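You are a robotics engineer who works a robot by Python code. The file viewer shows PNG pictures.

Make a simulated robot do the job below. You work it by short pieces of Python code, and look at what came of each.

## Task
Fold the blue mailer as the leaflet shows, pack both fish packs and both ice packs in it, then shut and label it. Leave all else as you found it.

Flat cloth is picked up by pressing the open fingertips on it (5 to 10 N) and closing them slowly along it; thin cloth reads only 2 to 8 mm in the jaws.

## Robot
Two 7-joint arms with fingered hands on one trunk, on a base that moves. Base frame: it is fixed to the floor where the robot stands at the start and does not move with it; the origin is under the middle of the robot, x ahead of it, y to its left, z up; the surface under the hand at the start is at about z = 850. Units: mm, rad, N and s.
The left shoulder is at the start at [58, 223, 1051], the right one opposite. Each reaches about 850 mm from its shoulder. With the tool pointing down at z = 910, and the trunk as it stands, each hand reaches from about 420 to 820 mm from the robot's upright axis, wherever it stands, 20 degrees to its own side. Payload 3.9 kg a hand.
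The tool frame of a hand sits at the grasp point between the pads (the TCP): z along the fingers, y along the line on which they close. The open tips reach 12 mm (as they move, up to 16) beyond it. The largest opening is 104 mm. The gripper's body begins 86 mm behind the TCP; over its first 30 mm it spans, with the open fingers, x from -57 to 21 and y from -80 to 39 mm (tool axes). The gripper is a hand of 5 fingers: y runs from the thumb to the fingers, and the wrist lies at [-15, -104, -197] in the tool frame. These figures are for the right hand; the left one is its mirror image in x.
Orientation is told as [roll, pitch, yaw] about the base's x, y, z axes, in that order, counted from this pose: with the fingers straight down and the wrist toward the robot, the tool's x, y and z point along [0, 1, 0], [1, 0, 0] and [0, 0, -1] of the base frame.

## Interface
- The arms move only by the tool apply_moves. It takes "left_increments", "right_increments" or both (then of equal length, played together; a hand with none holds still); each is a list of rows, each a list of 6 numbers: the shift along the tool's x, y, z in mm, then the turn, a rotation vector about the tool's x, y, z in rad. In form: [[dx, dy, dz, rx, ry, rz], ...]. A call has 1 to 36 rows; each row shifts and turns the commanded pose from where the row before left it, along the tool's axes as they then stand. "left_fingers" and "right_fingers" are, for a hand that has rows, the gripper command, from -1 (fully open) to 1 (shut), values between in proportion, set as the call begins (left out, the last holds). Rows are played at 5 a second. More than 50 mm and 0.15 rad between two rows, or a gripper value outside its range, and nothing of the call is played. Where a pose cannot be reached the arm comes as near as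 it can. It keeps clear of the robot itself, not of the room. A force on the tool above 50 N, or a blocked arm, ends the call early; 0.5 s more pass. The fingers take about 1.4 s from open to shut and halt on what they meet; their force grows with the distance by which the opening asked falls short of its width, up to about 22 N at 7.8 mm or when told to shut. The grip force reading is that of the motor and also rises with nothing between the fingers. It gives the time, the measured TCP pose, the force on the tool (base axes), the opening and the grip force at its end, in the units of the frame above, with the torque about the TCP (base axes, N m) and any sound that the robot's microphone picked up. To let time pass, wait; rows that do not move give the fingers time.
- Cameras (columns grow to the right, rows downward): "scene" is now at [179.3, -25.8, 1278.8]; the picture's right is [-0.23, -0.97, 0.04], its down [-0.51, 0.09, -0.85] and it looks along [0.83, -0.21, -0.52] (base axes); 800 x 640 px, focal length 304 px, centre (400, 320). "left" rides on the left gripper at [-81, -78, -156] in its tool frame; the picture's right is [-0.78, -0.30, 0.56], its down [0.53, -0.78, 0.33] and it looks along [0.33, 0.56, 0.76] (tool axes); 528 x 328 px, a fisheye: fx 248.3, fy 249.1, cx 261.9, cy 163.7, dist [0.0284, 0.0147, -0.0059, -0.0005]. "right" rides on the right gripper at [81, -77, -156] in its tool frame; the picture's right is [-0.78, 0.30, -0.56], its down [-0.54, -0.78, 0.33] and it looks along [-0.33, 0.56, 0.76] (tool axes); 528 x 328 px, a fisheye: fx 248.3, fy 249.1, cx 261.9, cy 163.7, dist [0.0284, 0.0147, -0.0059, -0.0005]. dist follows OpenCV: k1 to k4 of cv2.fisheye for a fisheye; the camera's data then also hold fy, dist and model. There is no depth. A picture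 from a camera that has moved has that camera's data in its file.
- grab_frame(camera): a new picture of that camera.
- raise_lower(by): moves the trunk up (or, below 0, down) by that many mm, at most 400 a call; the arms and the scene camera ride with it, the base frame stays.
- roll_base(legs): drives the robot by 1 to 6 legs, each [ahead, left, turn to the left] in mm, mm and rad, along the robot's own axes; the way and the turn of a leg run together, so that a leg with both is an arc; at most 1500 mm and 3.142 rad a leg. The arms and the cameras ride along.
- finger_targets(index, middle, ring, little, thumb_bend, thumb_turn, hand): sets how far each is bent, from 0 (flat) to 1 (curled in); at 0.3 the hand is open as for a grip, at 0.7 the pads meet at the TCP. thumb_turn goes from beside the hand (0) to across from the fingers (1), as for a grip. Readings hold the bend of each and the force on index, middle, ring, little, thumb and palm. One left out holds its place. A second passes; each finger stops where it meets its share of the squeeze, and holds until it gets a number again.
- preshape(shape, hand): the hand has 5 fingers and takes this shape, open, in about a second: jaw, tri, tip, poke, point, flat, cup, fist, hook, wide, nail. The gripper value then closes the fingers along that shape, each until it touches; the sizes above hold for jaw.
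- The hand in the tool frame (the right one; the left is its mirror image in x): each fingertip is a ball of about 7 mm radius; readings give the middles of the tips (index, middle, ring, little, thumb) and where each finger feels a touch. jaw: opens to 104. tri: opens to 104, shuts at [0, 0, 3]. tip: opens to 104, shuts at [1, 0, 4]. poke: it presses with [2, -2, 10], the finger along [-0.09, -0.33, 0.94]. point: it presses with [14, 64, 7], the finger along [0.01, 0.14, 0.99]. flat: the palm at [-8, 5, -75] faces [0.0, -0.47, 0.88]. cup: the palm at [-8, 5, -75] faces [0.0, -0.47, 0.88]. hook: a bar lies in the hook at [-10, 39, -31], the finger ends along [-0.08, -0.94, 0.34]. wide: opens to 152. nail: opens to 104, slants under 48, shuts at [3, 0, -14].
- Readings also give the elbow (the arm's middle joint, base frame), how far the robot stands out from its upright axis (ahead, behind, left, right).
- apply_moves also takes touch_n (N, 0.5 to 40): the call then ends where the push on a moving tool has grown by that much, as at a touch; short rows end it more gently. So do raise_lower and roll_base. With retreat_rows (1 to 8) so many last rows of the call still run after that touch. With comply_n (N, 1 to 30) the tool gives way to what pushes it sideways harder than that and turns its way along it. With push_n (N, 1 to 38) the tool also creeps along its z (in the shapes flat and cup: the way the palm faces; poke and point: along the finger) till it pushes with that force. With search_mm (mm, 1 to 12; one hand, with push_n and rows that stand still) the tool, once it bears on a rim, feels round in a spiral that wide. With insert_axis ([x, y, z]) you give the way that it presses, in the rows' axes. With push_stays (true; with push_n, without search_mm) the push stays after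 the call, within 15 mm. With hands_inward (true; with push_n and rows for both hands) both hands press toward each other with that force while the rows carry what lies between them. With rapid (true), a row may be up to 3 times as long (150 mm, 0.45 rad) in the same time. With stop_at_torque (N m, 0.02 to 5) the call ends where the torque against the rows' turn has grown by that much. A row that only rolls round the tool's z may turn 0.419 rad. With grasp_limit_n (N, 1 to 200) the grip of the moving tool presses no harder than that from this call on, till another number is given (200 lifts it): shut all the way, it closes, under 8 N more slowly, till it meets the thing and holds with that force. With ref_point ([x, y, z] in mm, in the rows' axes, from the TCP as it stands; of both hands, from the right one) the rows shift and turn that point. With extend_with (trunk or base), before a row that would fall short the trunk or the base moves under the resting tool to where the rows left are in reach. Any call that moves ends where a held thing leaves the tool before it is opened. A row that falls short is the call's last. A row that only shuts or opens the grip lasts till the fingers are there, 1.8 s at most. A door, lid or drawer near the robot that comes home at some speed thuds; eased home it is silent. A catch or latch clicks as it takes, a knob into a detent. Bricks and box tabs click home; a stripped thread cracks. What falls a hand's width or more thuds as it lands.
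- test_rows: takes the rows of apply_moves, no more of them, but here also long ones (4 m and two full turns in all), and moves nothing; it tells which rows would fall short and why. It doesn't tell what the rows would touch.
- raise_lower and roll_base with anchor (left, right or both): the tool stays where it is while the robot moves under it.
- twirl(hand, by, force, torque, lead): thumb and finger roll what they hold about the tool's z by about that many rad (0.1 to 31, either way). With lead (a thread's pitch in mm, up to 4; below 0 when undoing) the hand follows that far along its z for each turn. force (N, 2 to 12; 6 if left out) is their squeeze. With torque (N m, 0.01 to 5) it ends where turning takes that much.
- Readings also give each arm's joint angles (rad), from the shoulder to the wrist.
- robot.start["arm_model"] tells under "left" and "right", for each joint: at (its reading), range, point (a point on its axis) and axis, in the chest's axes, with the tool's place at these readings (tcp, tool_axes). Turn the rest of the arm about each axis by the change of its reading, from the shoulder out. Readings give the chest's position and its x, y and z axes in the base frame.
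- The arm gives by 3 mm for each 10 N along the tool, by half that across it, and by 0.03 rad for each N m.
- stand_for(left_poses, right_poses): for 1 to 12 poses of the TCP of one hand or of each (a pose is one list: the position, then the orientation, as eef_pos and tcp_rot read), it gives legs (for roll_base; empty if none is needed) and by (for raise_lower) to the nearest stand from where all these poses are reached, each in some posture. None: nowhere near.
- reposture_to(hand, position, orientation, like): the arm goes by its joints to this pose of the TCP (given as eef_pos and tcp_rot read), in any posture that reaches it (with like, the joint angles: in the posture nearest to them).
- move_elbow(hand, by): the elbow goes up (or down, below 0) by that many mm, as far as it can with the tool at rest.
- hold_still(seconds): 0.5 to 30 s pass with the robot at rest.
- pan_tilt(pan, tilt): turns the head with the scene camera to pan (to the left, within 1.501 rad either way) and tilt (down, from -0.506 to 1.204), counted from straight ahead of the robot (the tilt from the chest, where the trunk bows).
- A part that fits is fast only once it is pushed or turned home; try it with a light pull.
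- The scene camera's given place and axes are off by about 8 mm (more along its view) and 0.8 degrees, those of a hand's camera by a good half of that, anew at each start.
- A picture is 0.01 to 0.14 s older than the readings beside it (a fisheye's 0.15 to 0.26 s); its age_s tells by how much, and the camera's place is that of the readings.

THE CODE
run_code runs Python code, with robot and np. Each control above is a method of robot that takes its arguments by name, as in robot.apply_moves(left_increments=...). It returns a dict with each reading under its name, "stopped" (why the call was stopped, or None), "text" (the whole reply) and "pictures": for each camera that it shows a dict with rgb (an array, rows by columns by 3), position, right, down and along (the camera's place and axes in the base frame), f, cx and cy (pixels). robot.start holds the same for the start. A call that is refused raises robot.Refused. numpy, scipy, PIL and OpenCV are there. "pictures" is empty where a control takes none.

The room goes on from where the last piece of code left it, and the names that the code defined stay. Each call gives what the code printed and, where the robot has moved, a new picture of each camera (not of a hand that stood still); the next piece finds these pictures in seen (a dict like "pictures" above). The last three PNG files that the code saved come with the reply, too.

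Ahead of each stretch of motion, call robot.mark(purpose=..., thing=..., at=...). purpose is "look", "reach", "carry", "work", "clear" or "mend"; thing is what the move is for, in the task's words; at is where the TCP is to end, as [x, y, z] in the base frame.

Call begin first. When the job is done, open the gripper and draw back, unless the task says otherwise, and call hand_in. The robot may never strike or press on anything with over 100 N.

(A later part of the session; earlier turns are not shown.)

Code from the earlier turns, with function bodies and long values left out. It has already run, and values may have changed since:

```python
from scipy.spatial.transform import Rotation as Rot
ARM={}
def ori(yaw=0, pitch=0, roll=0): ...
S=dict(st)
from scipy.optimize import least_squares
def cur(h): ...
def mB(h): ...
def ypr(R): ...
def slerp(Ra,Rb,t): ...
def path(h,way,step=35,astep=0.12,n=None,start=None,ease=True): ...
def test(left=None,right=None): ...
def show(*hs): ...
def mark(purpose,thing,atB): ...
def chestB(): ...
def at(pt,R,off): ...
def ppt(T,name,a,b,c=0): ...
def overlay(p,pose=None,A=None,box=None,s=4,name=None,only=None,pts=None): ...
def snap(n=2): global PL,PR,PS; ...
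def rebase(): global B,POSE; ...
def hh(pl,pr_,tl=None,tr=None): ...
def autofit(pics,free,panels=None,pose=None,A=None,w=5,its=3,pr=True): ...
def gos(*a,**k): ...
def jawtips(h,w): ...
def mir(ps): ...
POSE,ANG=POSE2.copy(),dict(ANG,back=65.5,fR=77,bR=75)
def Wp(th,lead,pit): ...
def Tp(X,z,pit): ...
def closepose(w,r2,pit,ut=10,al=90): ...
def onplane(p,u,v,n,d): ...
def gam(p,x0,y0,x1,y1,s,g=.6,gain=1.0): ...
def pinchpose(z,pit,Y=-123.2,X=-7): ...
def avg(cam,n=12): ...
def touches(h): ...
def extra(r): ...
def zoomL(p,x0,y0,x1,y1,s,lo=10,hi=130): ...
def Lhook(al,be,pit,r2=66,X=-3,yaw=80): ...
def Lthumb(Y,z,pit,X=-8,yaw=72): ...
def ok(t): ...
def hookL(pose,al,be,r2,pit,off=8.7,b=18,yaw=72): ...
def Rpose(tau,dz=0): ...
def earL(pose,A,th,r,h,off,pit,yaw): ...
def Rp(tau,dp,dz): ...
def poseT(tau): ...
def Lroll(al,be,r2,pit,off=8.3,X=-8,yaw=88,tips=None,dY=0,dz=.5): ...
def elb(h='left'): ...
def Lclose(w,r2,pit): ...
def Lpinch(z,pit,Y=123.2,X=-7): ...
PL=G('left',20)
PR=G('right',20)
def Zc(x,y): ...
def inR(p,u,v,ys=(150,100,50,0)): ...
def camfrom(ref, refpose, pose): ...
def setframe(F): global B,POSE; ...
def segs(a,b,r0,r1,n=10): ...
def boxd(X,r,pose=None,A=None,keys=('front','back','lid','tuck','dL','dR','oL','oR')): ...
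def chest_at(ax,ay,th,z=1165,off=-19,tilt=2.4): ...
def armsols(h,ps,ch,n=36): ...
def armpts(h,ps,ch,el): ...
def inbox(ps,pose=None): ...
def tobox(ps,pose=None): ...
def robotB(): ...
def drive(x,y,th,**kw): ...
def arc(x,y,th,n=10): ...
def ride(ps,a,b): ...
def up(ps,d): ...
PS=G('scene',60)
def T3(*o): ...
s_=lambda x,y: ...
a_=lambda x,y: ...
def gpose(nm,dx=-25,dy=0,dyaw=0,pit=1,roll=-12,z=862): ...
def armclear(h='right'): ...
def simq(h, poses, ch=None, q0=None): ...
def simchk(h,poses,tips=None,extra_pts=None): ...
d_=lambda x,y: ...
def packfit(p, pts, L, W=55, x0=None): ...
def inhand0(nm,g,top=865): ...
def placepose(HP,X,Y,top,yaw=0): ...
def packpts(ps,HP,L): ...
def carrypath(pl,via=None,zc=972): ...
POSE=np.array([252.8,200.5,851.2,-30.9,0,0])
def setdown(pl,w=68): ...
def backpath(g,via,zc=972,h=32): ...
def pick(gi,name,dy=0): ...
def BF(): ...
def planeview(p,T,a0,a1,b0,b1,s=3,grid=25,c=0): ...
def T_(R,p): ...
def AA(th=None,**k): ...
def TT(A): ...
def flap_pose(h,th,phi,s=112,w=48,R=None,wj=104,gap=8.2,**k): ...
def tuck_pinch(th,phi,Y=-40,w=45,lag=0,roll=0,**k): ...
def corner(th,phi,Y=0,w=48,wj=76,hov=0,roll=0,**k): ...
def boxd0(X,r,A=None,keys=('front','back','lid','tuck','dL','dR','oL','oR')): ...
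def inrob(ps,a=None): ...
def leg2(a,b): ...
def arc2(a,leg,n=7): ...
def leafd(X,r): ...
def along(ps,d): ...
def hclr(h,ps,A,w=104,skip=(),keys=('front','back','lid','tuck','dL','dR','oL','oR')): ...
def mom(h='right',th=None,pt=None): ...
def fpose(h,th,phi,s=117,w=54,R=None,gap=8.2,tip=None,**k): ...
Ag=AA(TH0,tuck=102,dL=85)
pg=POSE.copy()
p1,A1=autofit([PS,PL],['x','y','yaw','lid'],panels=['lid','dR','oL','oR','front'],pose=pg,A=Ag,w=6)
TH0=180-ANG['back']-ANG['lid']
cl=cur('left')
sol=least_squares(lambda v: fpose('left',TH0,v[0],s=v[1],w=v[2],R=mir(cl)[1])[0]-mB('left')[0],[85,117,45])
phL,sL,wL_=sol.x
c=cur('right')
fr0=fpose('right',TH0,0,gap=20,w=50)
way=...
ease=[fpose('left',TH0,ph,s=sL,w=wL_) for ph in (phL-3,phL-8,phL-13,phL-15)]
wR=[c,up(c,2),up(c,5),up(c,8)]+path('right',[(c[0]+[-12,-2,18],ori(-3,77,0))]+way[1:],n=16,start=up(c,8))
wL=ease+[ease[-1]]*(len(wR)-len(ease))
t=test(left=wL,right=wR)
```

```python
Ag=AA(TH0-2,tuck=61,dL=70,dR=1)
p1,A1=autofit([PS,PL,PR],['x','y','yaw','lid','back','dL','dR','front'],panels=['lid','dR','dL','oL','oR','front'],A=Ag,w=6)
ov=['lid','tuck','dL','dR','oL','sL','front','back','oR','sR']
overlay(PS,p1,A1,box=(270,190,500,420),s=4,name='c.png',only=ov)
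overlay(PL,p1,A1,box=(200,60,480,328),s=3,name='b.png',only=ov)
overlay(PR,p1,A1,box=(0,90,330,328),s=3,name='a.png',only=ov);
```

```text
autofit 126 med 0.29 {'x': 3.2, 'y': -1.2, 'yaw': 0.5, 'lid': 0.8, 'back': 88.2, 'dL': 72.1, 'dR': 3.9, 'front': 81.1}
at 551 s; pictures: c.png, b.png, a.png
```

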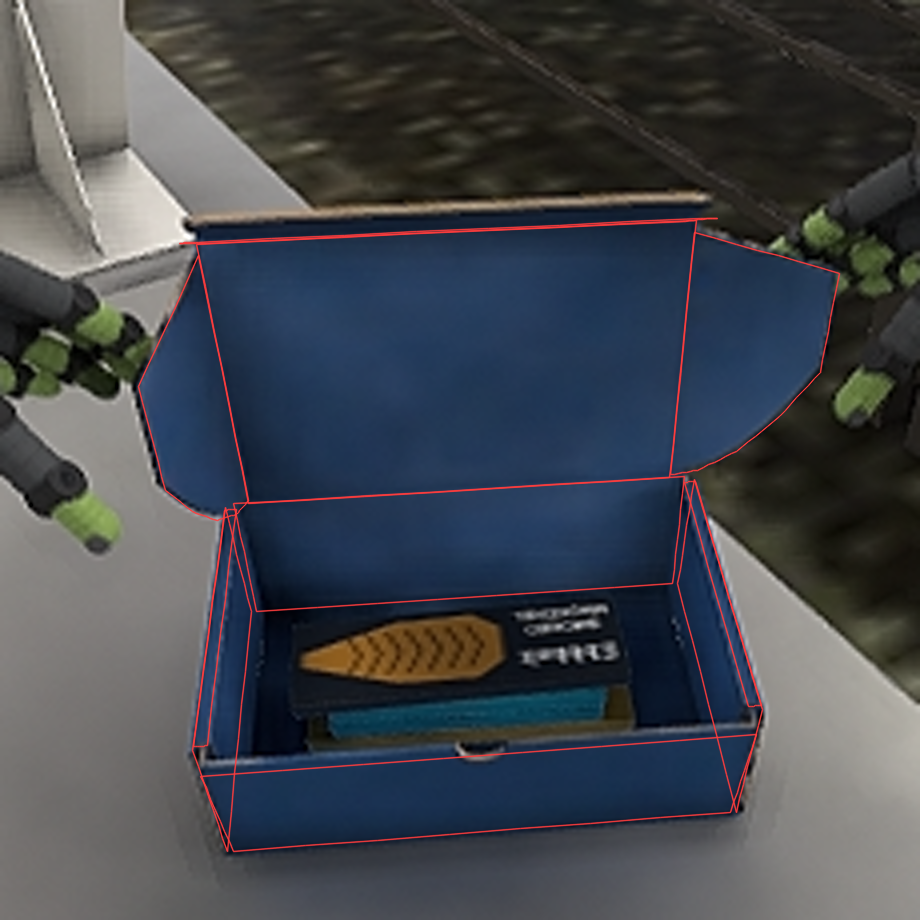

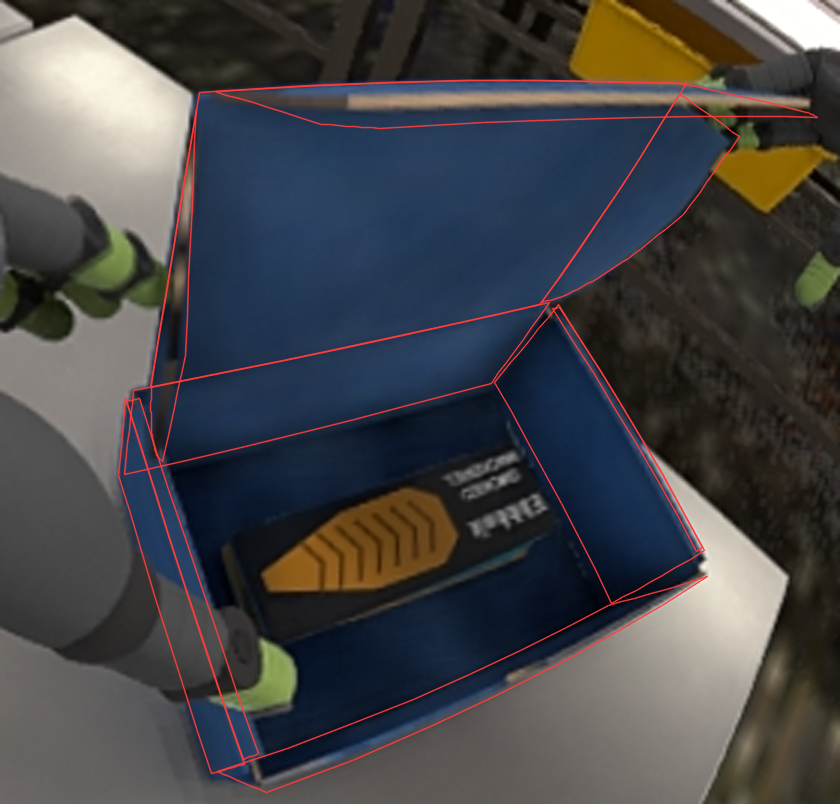

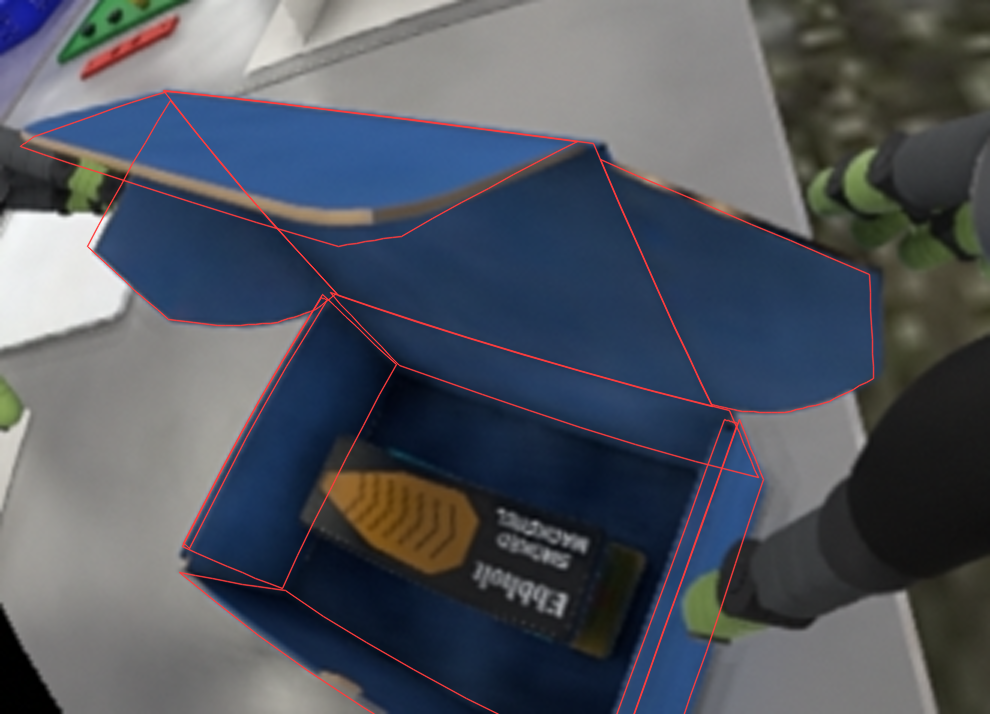

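```python
POSE[:4]=[3.0,-1.2,851.2,0.5]; ANG.update(back=88.0,lid=1.0,front=84.6,tuck=55,dL=72,dR=2); rebase(); TH0=180-ANG['back']-ANG['lid']
sol=least_squares(lambda v: fpose('left',TH0,v[0],s=v[1],w=v[2],R=mir(mB('left'))[1],gap=7)[0]-mB('left')[0],[72,117,45]); print(sol.x); phL,sL,wL_=sol.x
TIPR=np.array(S['right_fingertips'][0],float); print(TIPR)
phs=np.linspace(0,96,12)
wR=[fpose('right',TH0,ph,s=119,w=np.interp(ph,[0,96],[52,47]),gap=7,tip=TIPR) for ph in phs]
wL=[fpose('left',TH0,np.interp(ph,[20,96],[phL,96]),s=sL,w=wL_,gap=7) for ph in phs]
print(wR[0][0]-cur('right')[0],wL[0][0]-cur('left')[0])
t=test(left=wL,right=wR); assert ok(t)
mark('work','right dust flap of the lid',wR[-1][0])
r=gos(left=wL,right=wR); touches('left'); touches('right')
snap(2)
Ag=AA(TH0,dL=96,dR=96)
overlay(PS,A=Ag,box=(270,190,500,420),s=4,name='c.png',only=ov)
overlay(PL,A=Ag,box=(200,60,480,328),s=3,name='b.png',only=ov)
overlay(PR,A=Ag,box=(0,60,330,328),s=3,name='a.png',only=ov);
```

```text
B [ 671.76 -425.43    0.  ] -44.9
[ 68.14 120.16  36.96]
[ 5.8 59.   2.4]
[-20.17  -1.87   3.77] [ 0.87 -0.37 -0.5 ]
every row is in reach
left fingertips at the last pose, as now bent (base frame): [[783.0, -370.0, 1050.0], [799.0, -368.0, 1040.0], [809.0, -357.0, 1031.0], [825.0, -338.0, 1035.0], [710.0, -289.0, 1049.0]]
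right fingertips at the last pose, as now bent (base frame): [[616.0, -535.0, 1053.0], [607.0, -543.0, 1040.0], [597.0, -554.0, 1032.0], [579.0, -570.0, 1035.0], [529.0, -455.0, 1049.0]]
t 557.1 stopped: None
left pos [  -7.7  124.8 1051.9] ypr [  0.5   0.1 -43. ] err [ 2.3 -0.   0.5] 0.5 F [1.1 1.6 0.2] w 96.2 ff [1.3, 0.0, 0.0, 0.0, 0.0, 0.1] q [ 1.46  1.1  -1.28  2.02  1.27 -0.82  1.36]
right pos [ -20.9 -122.8 1050.9] ypr [-0.2 -0.  42.9] err [0.7 0.1 0.1] 0.2 F [ 0.7 -1.4 -0.1] w 104.0 ff [0.2, 0.0, 0.0, 0.8, 0.0, 0.1] q [ 1.66  0.97 -1.54  1.89  1.48 -0.68  1.16]
   i [  41.1  113.7 1051.2]
   l [   9.6 -189.9 1054.8]
at 558 s; pictures: scene, right, left, c.png, b.png, a.png
```

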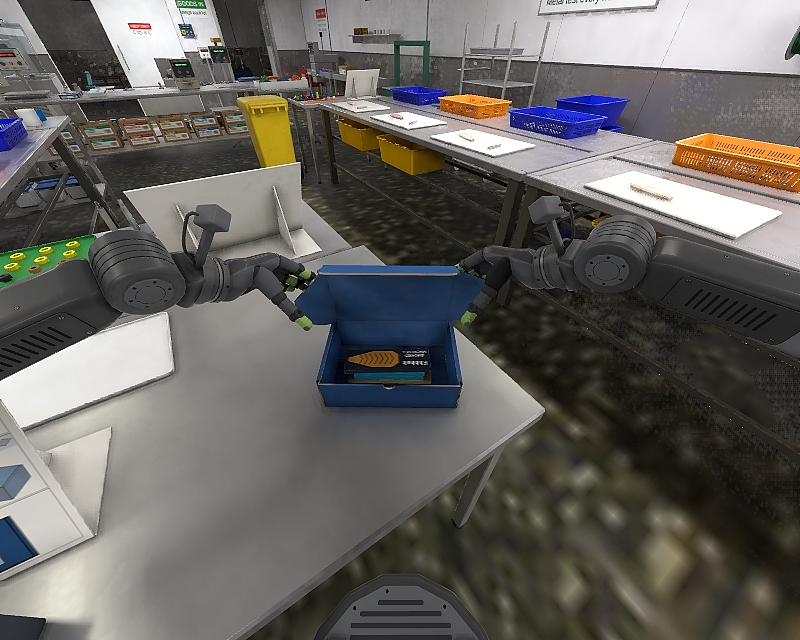

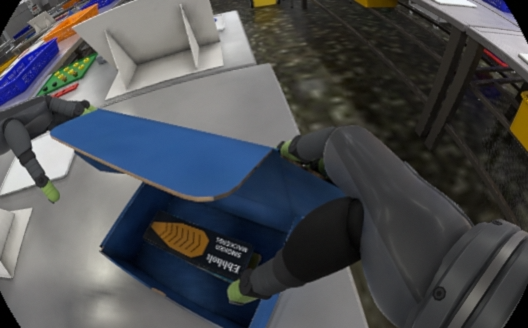

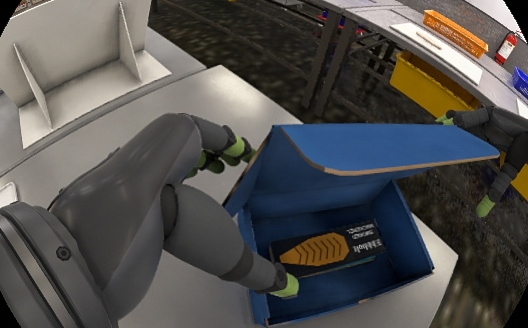

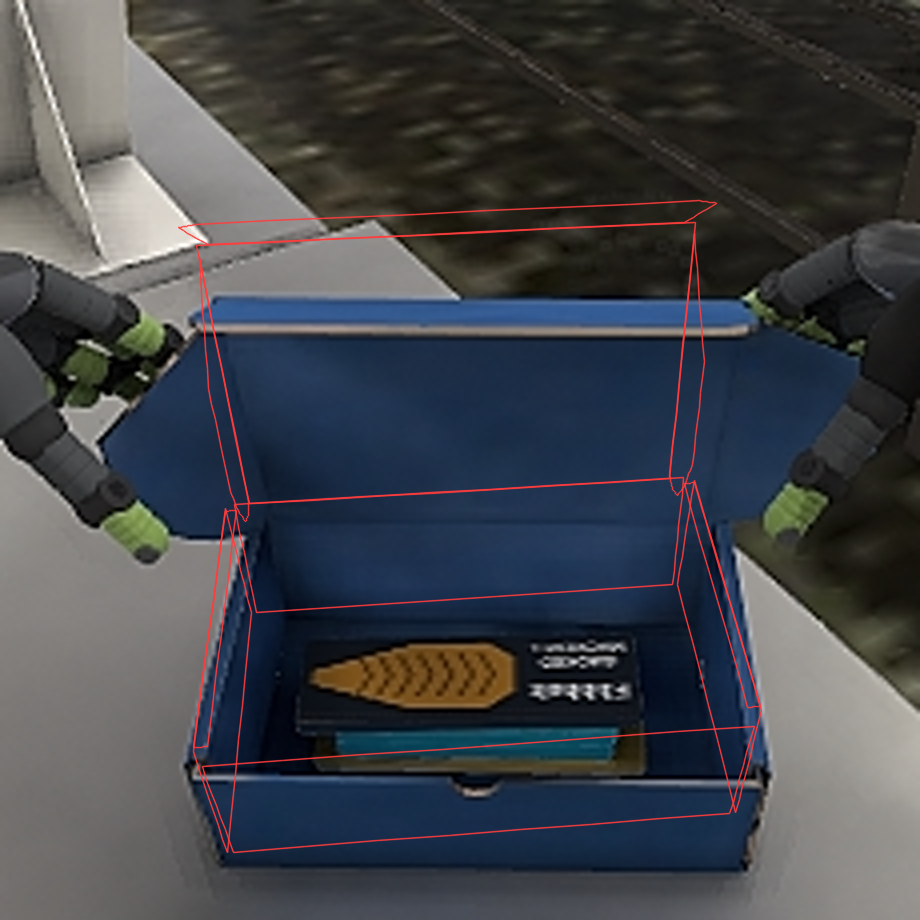

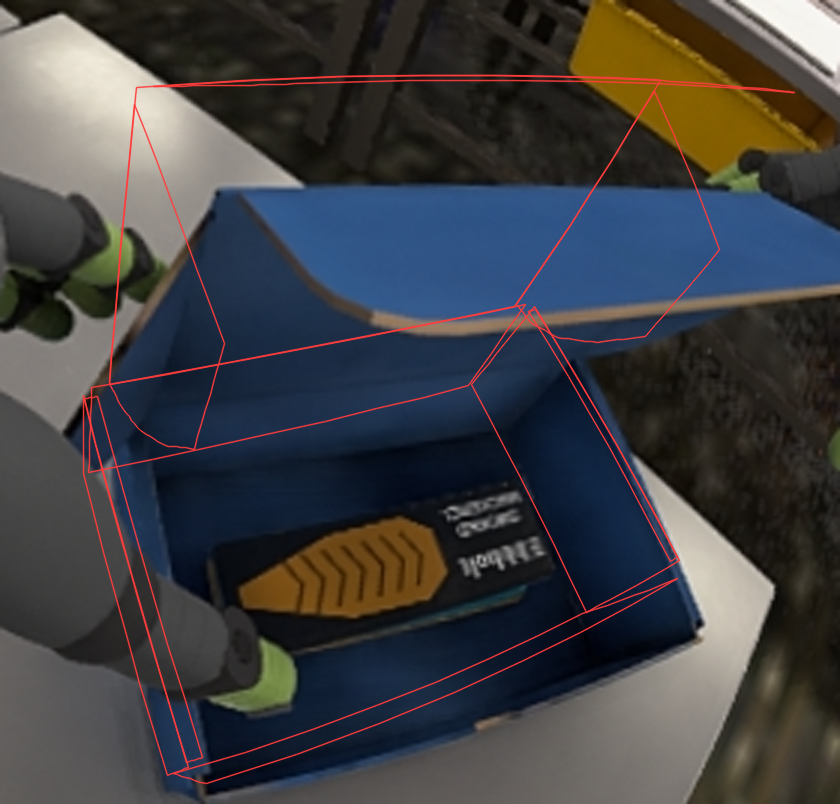

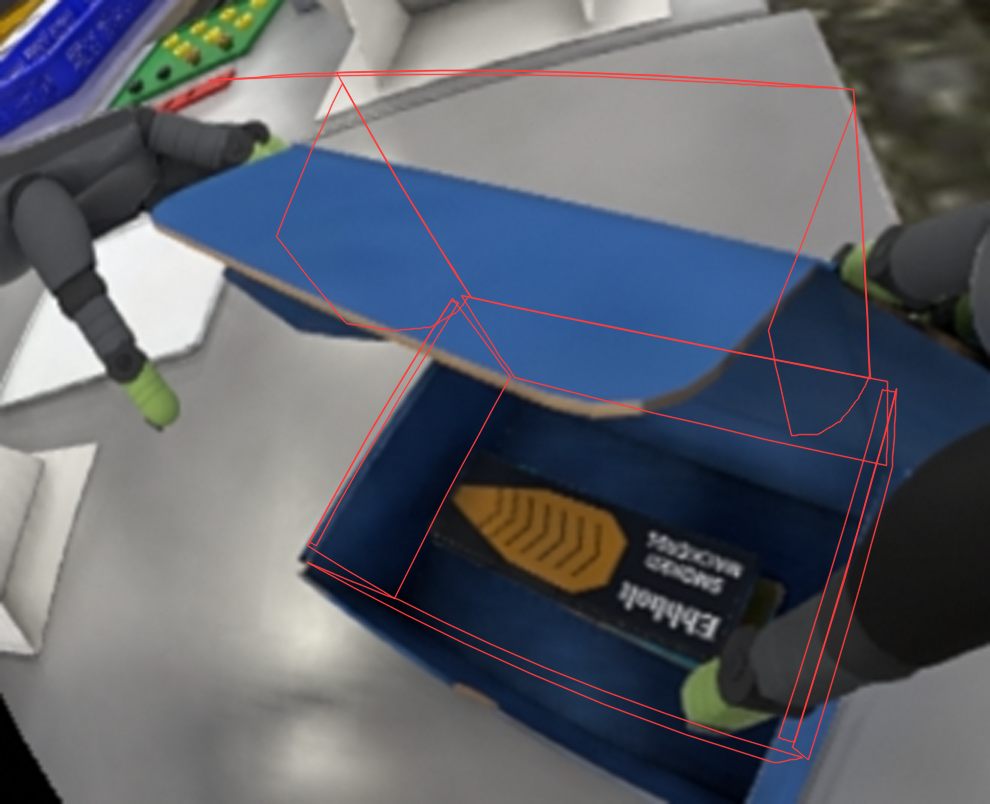

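```python
Ag=AA(70,tuck=55,dL=45,dR=20,back=90); Ag['lid']=20; pg=POSE.copy(); pg[0]=-18; pg[1]=-5; pg[3]=-4.5
p1,A1=autofit([PS,PL,PR],['x','y','yaw','lid','dL','dR'],panels=['lid','dR','dL','oL','oR','front'],pose=pg,A=Ag,w=7,its=4)
overlay(PS,p1,A1,box=(270,210,500,440),s=4,name='c.png',only=ov)
overlay(PL,p1,A1,box=(200,60,500,328),s=3,name='b.png',only=ov)
overlay(PR,p1,A1,box=(0,60,350,328),s=3,name='a.png',only=ov);
```

```text
autofit 106 med 0.29 {'x': -18.6, 'y': -5.4, 'yaw': -5.8, 'lid': 11.1, 'dL': 52.6, 'dR': 22.8}
at 558 s; pictures: c.png, b.png, a.png
```

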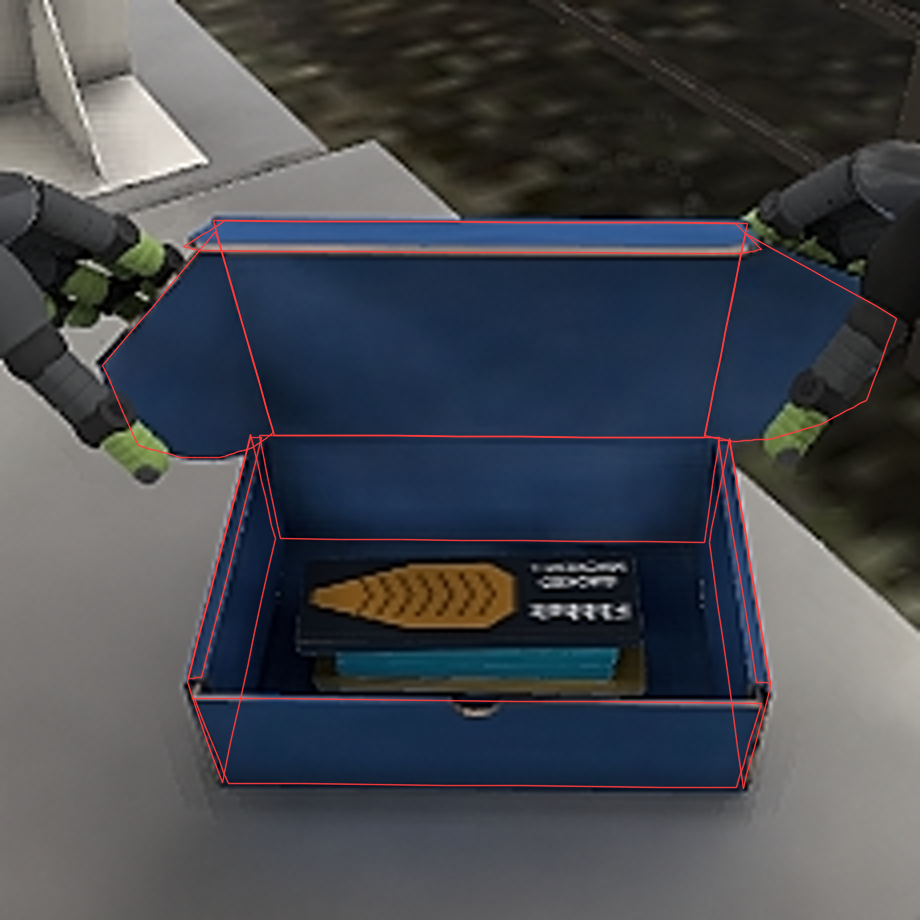

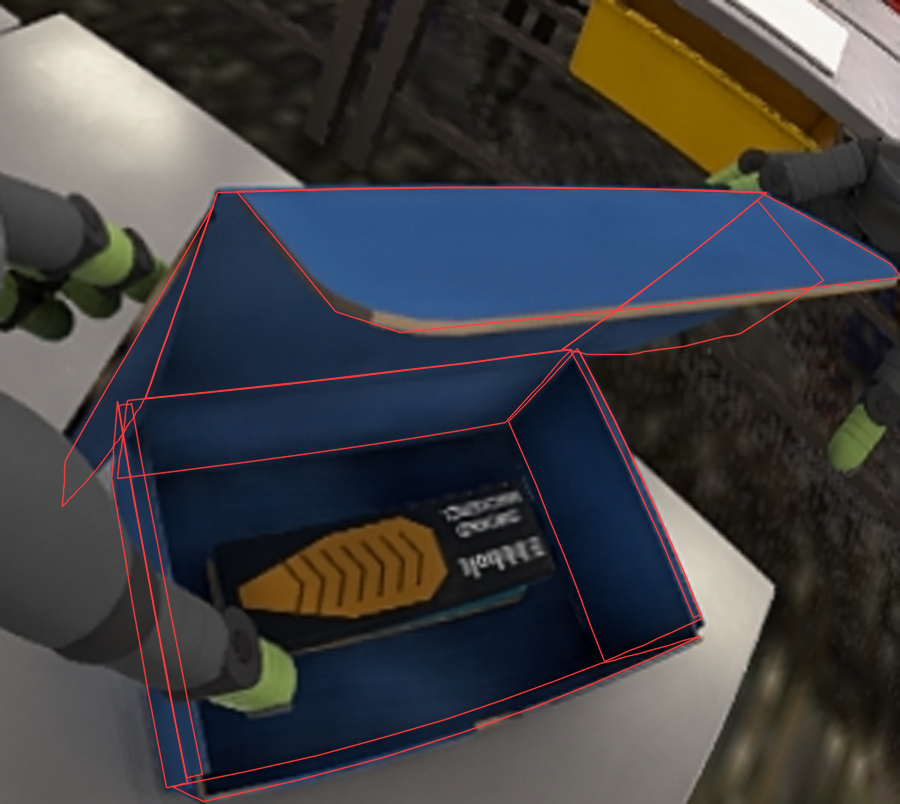

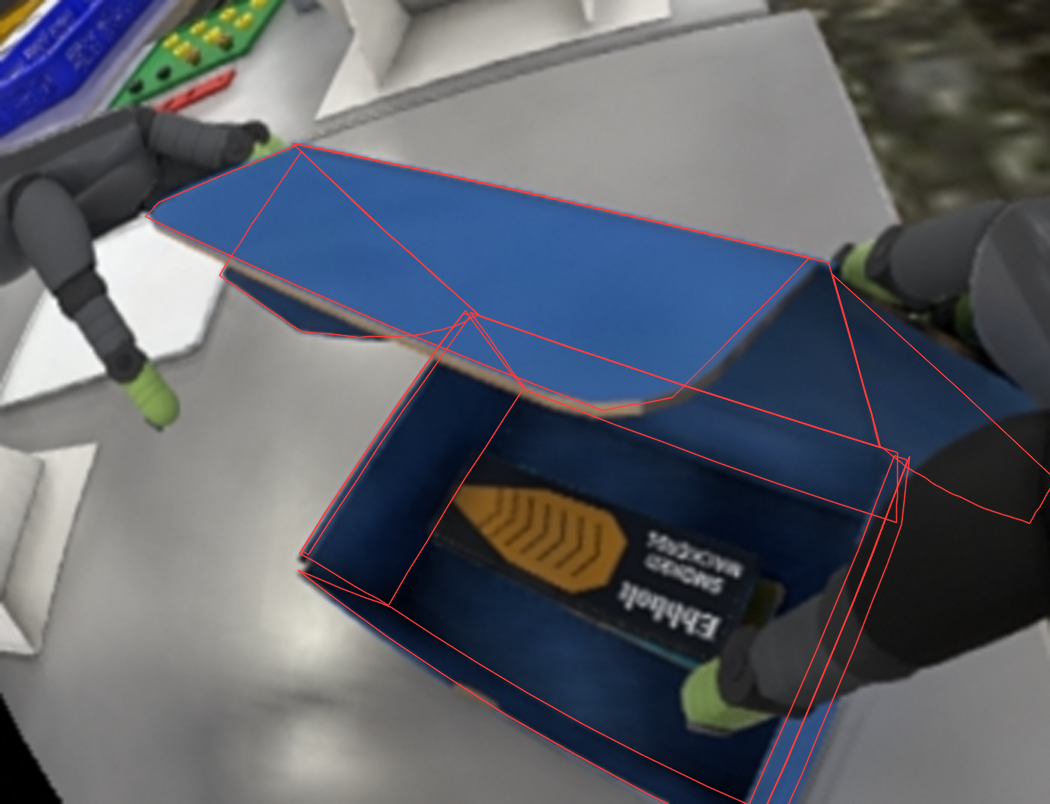

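```python
POSE[:4]=[-18.6,-5.4,851.2,-5.8]; ANG.update(back=90,lid=11,tuck=55,dL=52,dR=23); rebase(); show()
def fpinch(th,phi,s=103,w=48,rho=45,lag=0,**k):
    T=TT(AA(th,dR=phi,**k))['dR']; xf,yf,zf=T[:3,0],T[:3,1],T[:3,2]; y=-zf; z=-(np.sin(np.radians(rho))*xf+np.cos(np.radians(rho))*yf); R=np.c_[np.cross(y,z),y,z]
    R=Rot.from_rotvec(yf*np.radians(lag)).as_matrix()@R
    return at(ppt(TT(AA(th,dR=phi,**k)),'dR',w,s,0),R,(0,0,3))
for ph,lag in [(8,-10),(50,0),(97,15)]:
    ps=fpinch(88,ph,lag=lag); print(ps[0].round(),ypr(ps[1]).round(),'wrist',(ps[0]+ps[1]@ARM['right']['wt']).round(),'margin',max(s[0] for s in armsols('right',ps,chestB())).round(2),hclr('right',ps,AA(88,dR=ph),0,keys=('lid','tuck','oR','front')),hh(fpose('left',87,47,s=119,w=50,gap=16),ps,None,jawtips('right',0)))
gp=fpinch(87,10,lag=-8); lw=fpose('left',87,47,s=119,w=50,gap=15)
c=cur('right'); cl=cur('left')
wR=path('right',[(c[0]+[22,-14,0],slerp(c[1],gp[1],.3)),gp],n=6); wL=path('left',[(cl[0]+[10,10,0],cl[1]),lw],n=6)
print(c[0],gp[0],cl[0],lw[0]); t=test(left=wL,right=wR)
```

```text
B [ 654.78 -416.12    0.  ] -50.7
left pos [  -2.3  130.6 1051.9] ypr [  6.3   0.1 -43. ] err [2.3 0.2 0.5] 0.5 F [1.  1.7 0.2] w 96.2 ff [1.3, 0.0, 0.0, 0.0, 0.0, 0.1] q [ 1.46  1.1  -1.28  2.02  1.27 -0.82  1.36]
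right pos [   9.6 -117.  1050.9] ypr [ 5.6 -0.  42.9] err [0.7 0.2 0.1] 0.2 F [ 0.8 -1.3 -0.1] w 104.0 ff [0.2, 0.0, 0.0, 0.8, 0.0, 0.1] q [ 1.66  0.97 -1.54  1.89  1.48 -0.68  1.16]
[  69. -165. 1038.] [-18.   2.  46.] wrist [ -81. -275. 1162.] margin 0.62 (37, np.str_('index3')) (304, 'index3', 'thumb3')
[  38. -147. 1037.] [-50.   1.  47.] wrist [-149. -164. 1159.] margin 0.39 (35, np.str_('index3')) (275, 'camera', 'camera')
[  27. -109. 1037.] [-82.   0.  47.] wrist [-141.  -27. 1160.] margin 0.38 (33, np.str_('index3')) (174, 'thumb3', 'wrist')
[   8.96 -117.22 1050.76] [  65.52 -164.29 1037.71] [  -4.63  130.44 1051.36] [ -10.03  166.81 1048.06]
every row is in reach
left fingertips at the last pose, as now bent (base frame): [[805.0, -346.0, 1049.0], [820.0, -345.0, 1037.0], [831.0, -336.0, 1028.0], [849.0, -318.0, 1032.0], [740.0, -258.0, 1046.0]]
right fingertips at the last pose, as now bent (base frame): [[596.0, -624.0, 1043.0], [586.0, -628.0, 1030.0], [572.0, -635.0, 1020.0], [550.0, -637.0, 1022.0], [549.0, -516.0, 1033.0]]
at 561 s; pictures: scene
```

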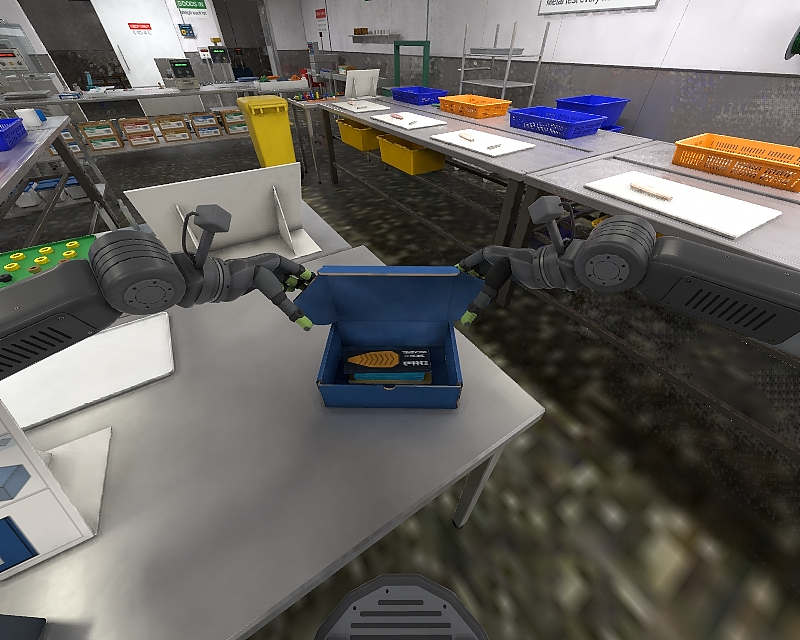

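```python
assert ok(t)
mark('mend','right dust flap of the lid',gp[0])
r=gos(left=wL,right=wR); touches('left'); touches('right')
snap(2)
Ag=AA(87,tuck=55,dL=47,dR=8)
p1,A1=autofit([PS,PL,PR],['x','y','yaw','lid','back','dL','dR'],panels=['lid','dR','dL','oL','oR','front'],A=Ag,w=7,its=4)
overlay(PS,p1,A1,box=(270,210,500,440),s=4,name='c.png',only=ov)
overlay(PL,p1,A1,box=(200,60,500,328),s=3,name='b.png',only=ov)
overlay(PR,p1,A1,box=(0,60,350,328),s=3,name='a.png',only=ov);
```

```text
t 563.2 stopped: None
left pos [ -10.5  167.7 1047.6] ypr [  0.4  -0.3 -43.1] err [-0.5  0.9 -0.5] 0.5 F [ 0.3  0.2 -1.4] w 96.2 ff [0.0, 0.0, 0.0, 0.0, 0.0, 0.1] q [ 1.42  1.18 -1.25  1.94  1.55 -0.78  1.  ]
right pos [  65.  -164.3 1037.4] ypr [-18.2   2.7  46.1] err [-0.5 -0.  -0.3] 0.3 F [ 0.1 -0.2  0.2] w 104.0 ff [0.0, 0.0, 0.1, 0.1, 0.0, 0.1] q [ 1.57  0.99 -1.51  1.92  0.9  -0.76  1.81]
   i [  38.3  156.5 1046.6]
   l [  73.2 -237.6 1038.9]
autofit 118 med 0.43 {'x': 0.3, 'y': -0.6, 'yaw': -0.0, 'lid': -1.5, 'back': 94.2, 'dL': 43.7, 'dR': 6.4}
at 565 s; pictures: scene, right, left, c.png, b.png, a.png
```

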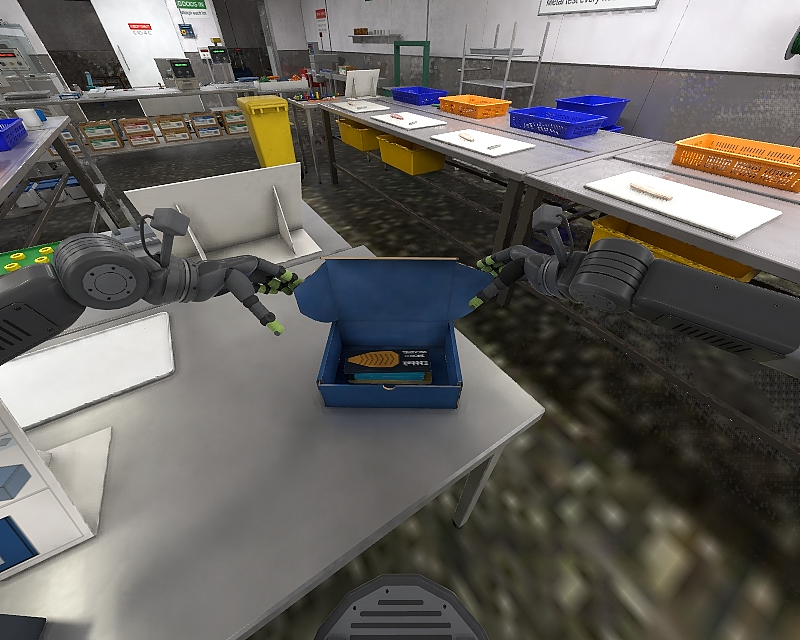

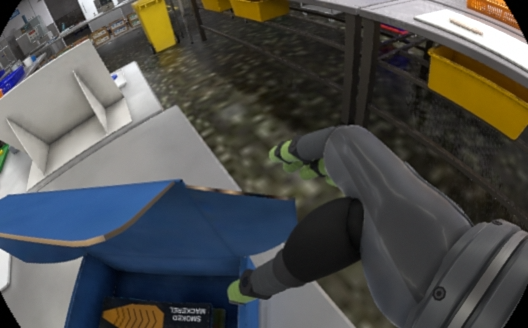

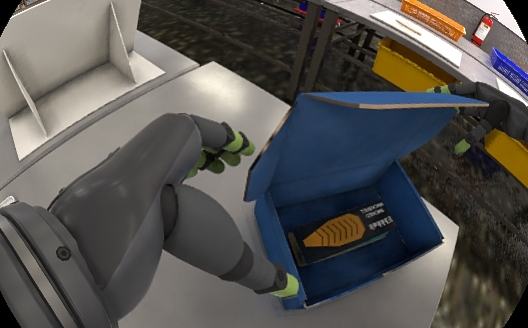

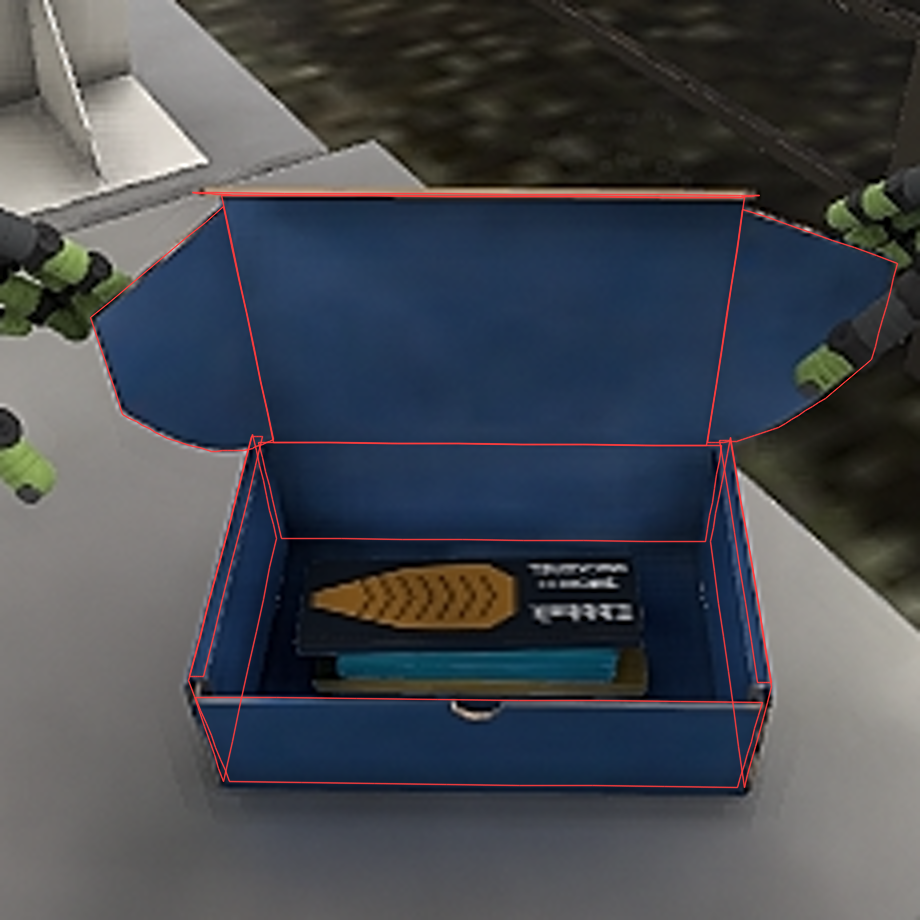

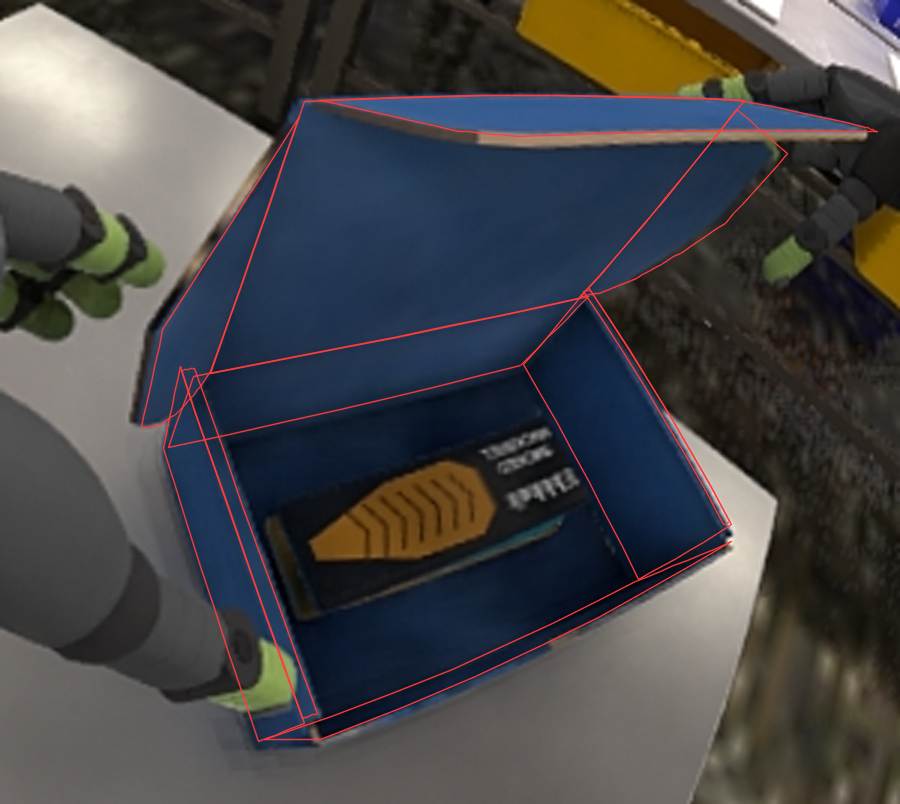

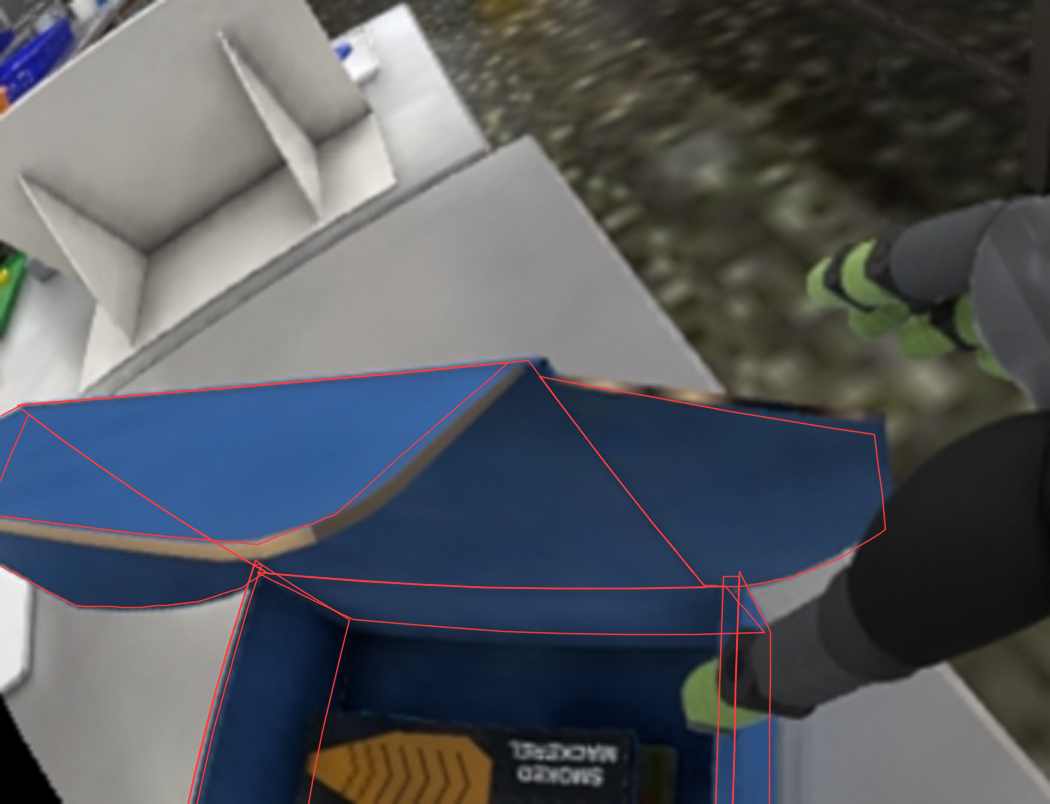

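```python
POSE[:4]=[0,-0.6,851.2,0]; ANG.update(back=92.5,lid=0.2,dL=44,dR=6); rebase(); TH0=180-ANG['back']-ANG['lid']
gp=fpinch(TH0,6,lag=-10,w=49); c=cur('right'); print(gp[0]-c[0],np.degrees(Rot.from_matrix(c[1].T@gp[1]).magnitude()))
ws=[fpinch(TH0,ph,w=48,lag=np.interp(ph,[6,50,100],[-10,-4,12])) for ph in np.linspace(6,100,14)[1:]]
t=test(right=[gp]+ws); assert ok(t); simchk('right',ws,jawtips('right',0))
mark('work','right dust flap of the lid',ws[-1][0])
r=gos(right=[gp]*7,right_fingers=1,grasp_limit_n=7); touches('right')
r=gos(right=ws); touches('right'); mom()
snap(2)
Ag=AA(TH0,dR=100)
p1,A1=autofit([PS,PL,PR],['x','y','yaw','lid','dL'],panels=['lid','dL','oL','oR','front'],A=Ag,w=7,its=4)
overlay(PS,p1,A1,box=(270,210,500,440),s=4,name='c.png',only=ov)
overlay(PL,p1,A1,box=(200,60,500,328),s=3,name='b.png',only=ov);
```

```text
B [ 654.31 -416.5     0.  ] -50.7
[ 0.25 -2.08  0.15] 2.0223725822131837
every row is in reach
right fingertips at the last pose, as now bent (base frame): [[545.0, -545.0, 1038.0], [538.0, -537.0, 1025.0], [528.0, -527.0, 1015.0], [514.0, -506.0, 1017.0], [631.0, -464.0, 1034.0]]
  sim min: arm-leaf 448 arm-box 100 hand-leaf 442 hand-box -8 margin 0 low 851 at [12 12 12  2  9 10] of 13 end elbow [-288. -127.  923.]
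t 568.6 stopped: None
right pos [  64.8 -165.9 1037.7] ypr [-16.1   2.2  45.9] err [-1.  -0.1 -0.2] 0.5 F [ 0.5 -0.4  1.1] w 49.5 ff [0.0, 0.0, 0.1, 0.1, 0.0, 0.1] q [ 1.58  1.   -1.52  1.9   0.97 -0.72  1.73]
   l [  75.7 -238.8 1039.2]
t 573.4 stopped: None
right pos [  20.9 -107.2 1035.3] ypr [-87.5  -0.2  47.5] err [-1.2 -0.5 -0.5] 0.6 F [-2.1 -0.9  2.9] w 0.3 ff [3.6, 3.2, 1.1, 0.0, 7.0, 0.1] q [ 0.71 -0.27 -0.54  1.84 -0.96 -2.01  1.76]
   i [  26.1 -104.9 1037.4]   m [  14.9 -108.5 1024.8]   r [   2.4 -111.  1014.4]   T [  24.2 -102.9 1033.5]
right T [-0.06  0.04  0.09] F [-2.1 -0.9  2.9] M crease 289 M hinge -18
autofit 61 med 0.39 {'x': -2.9, 'y': 23.7, 'yaw': -1.7, 'lid': -0.2, 'dL': 62.4}
at 575 s; pictures: scene, right, c.png, b.png
```

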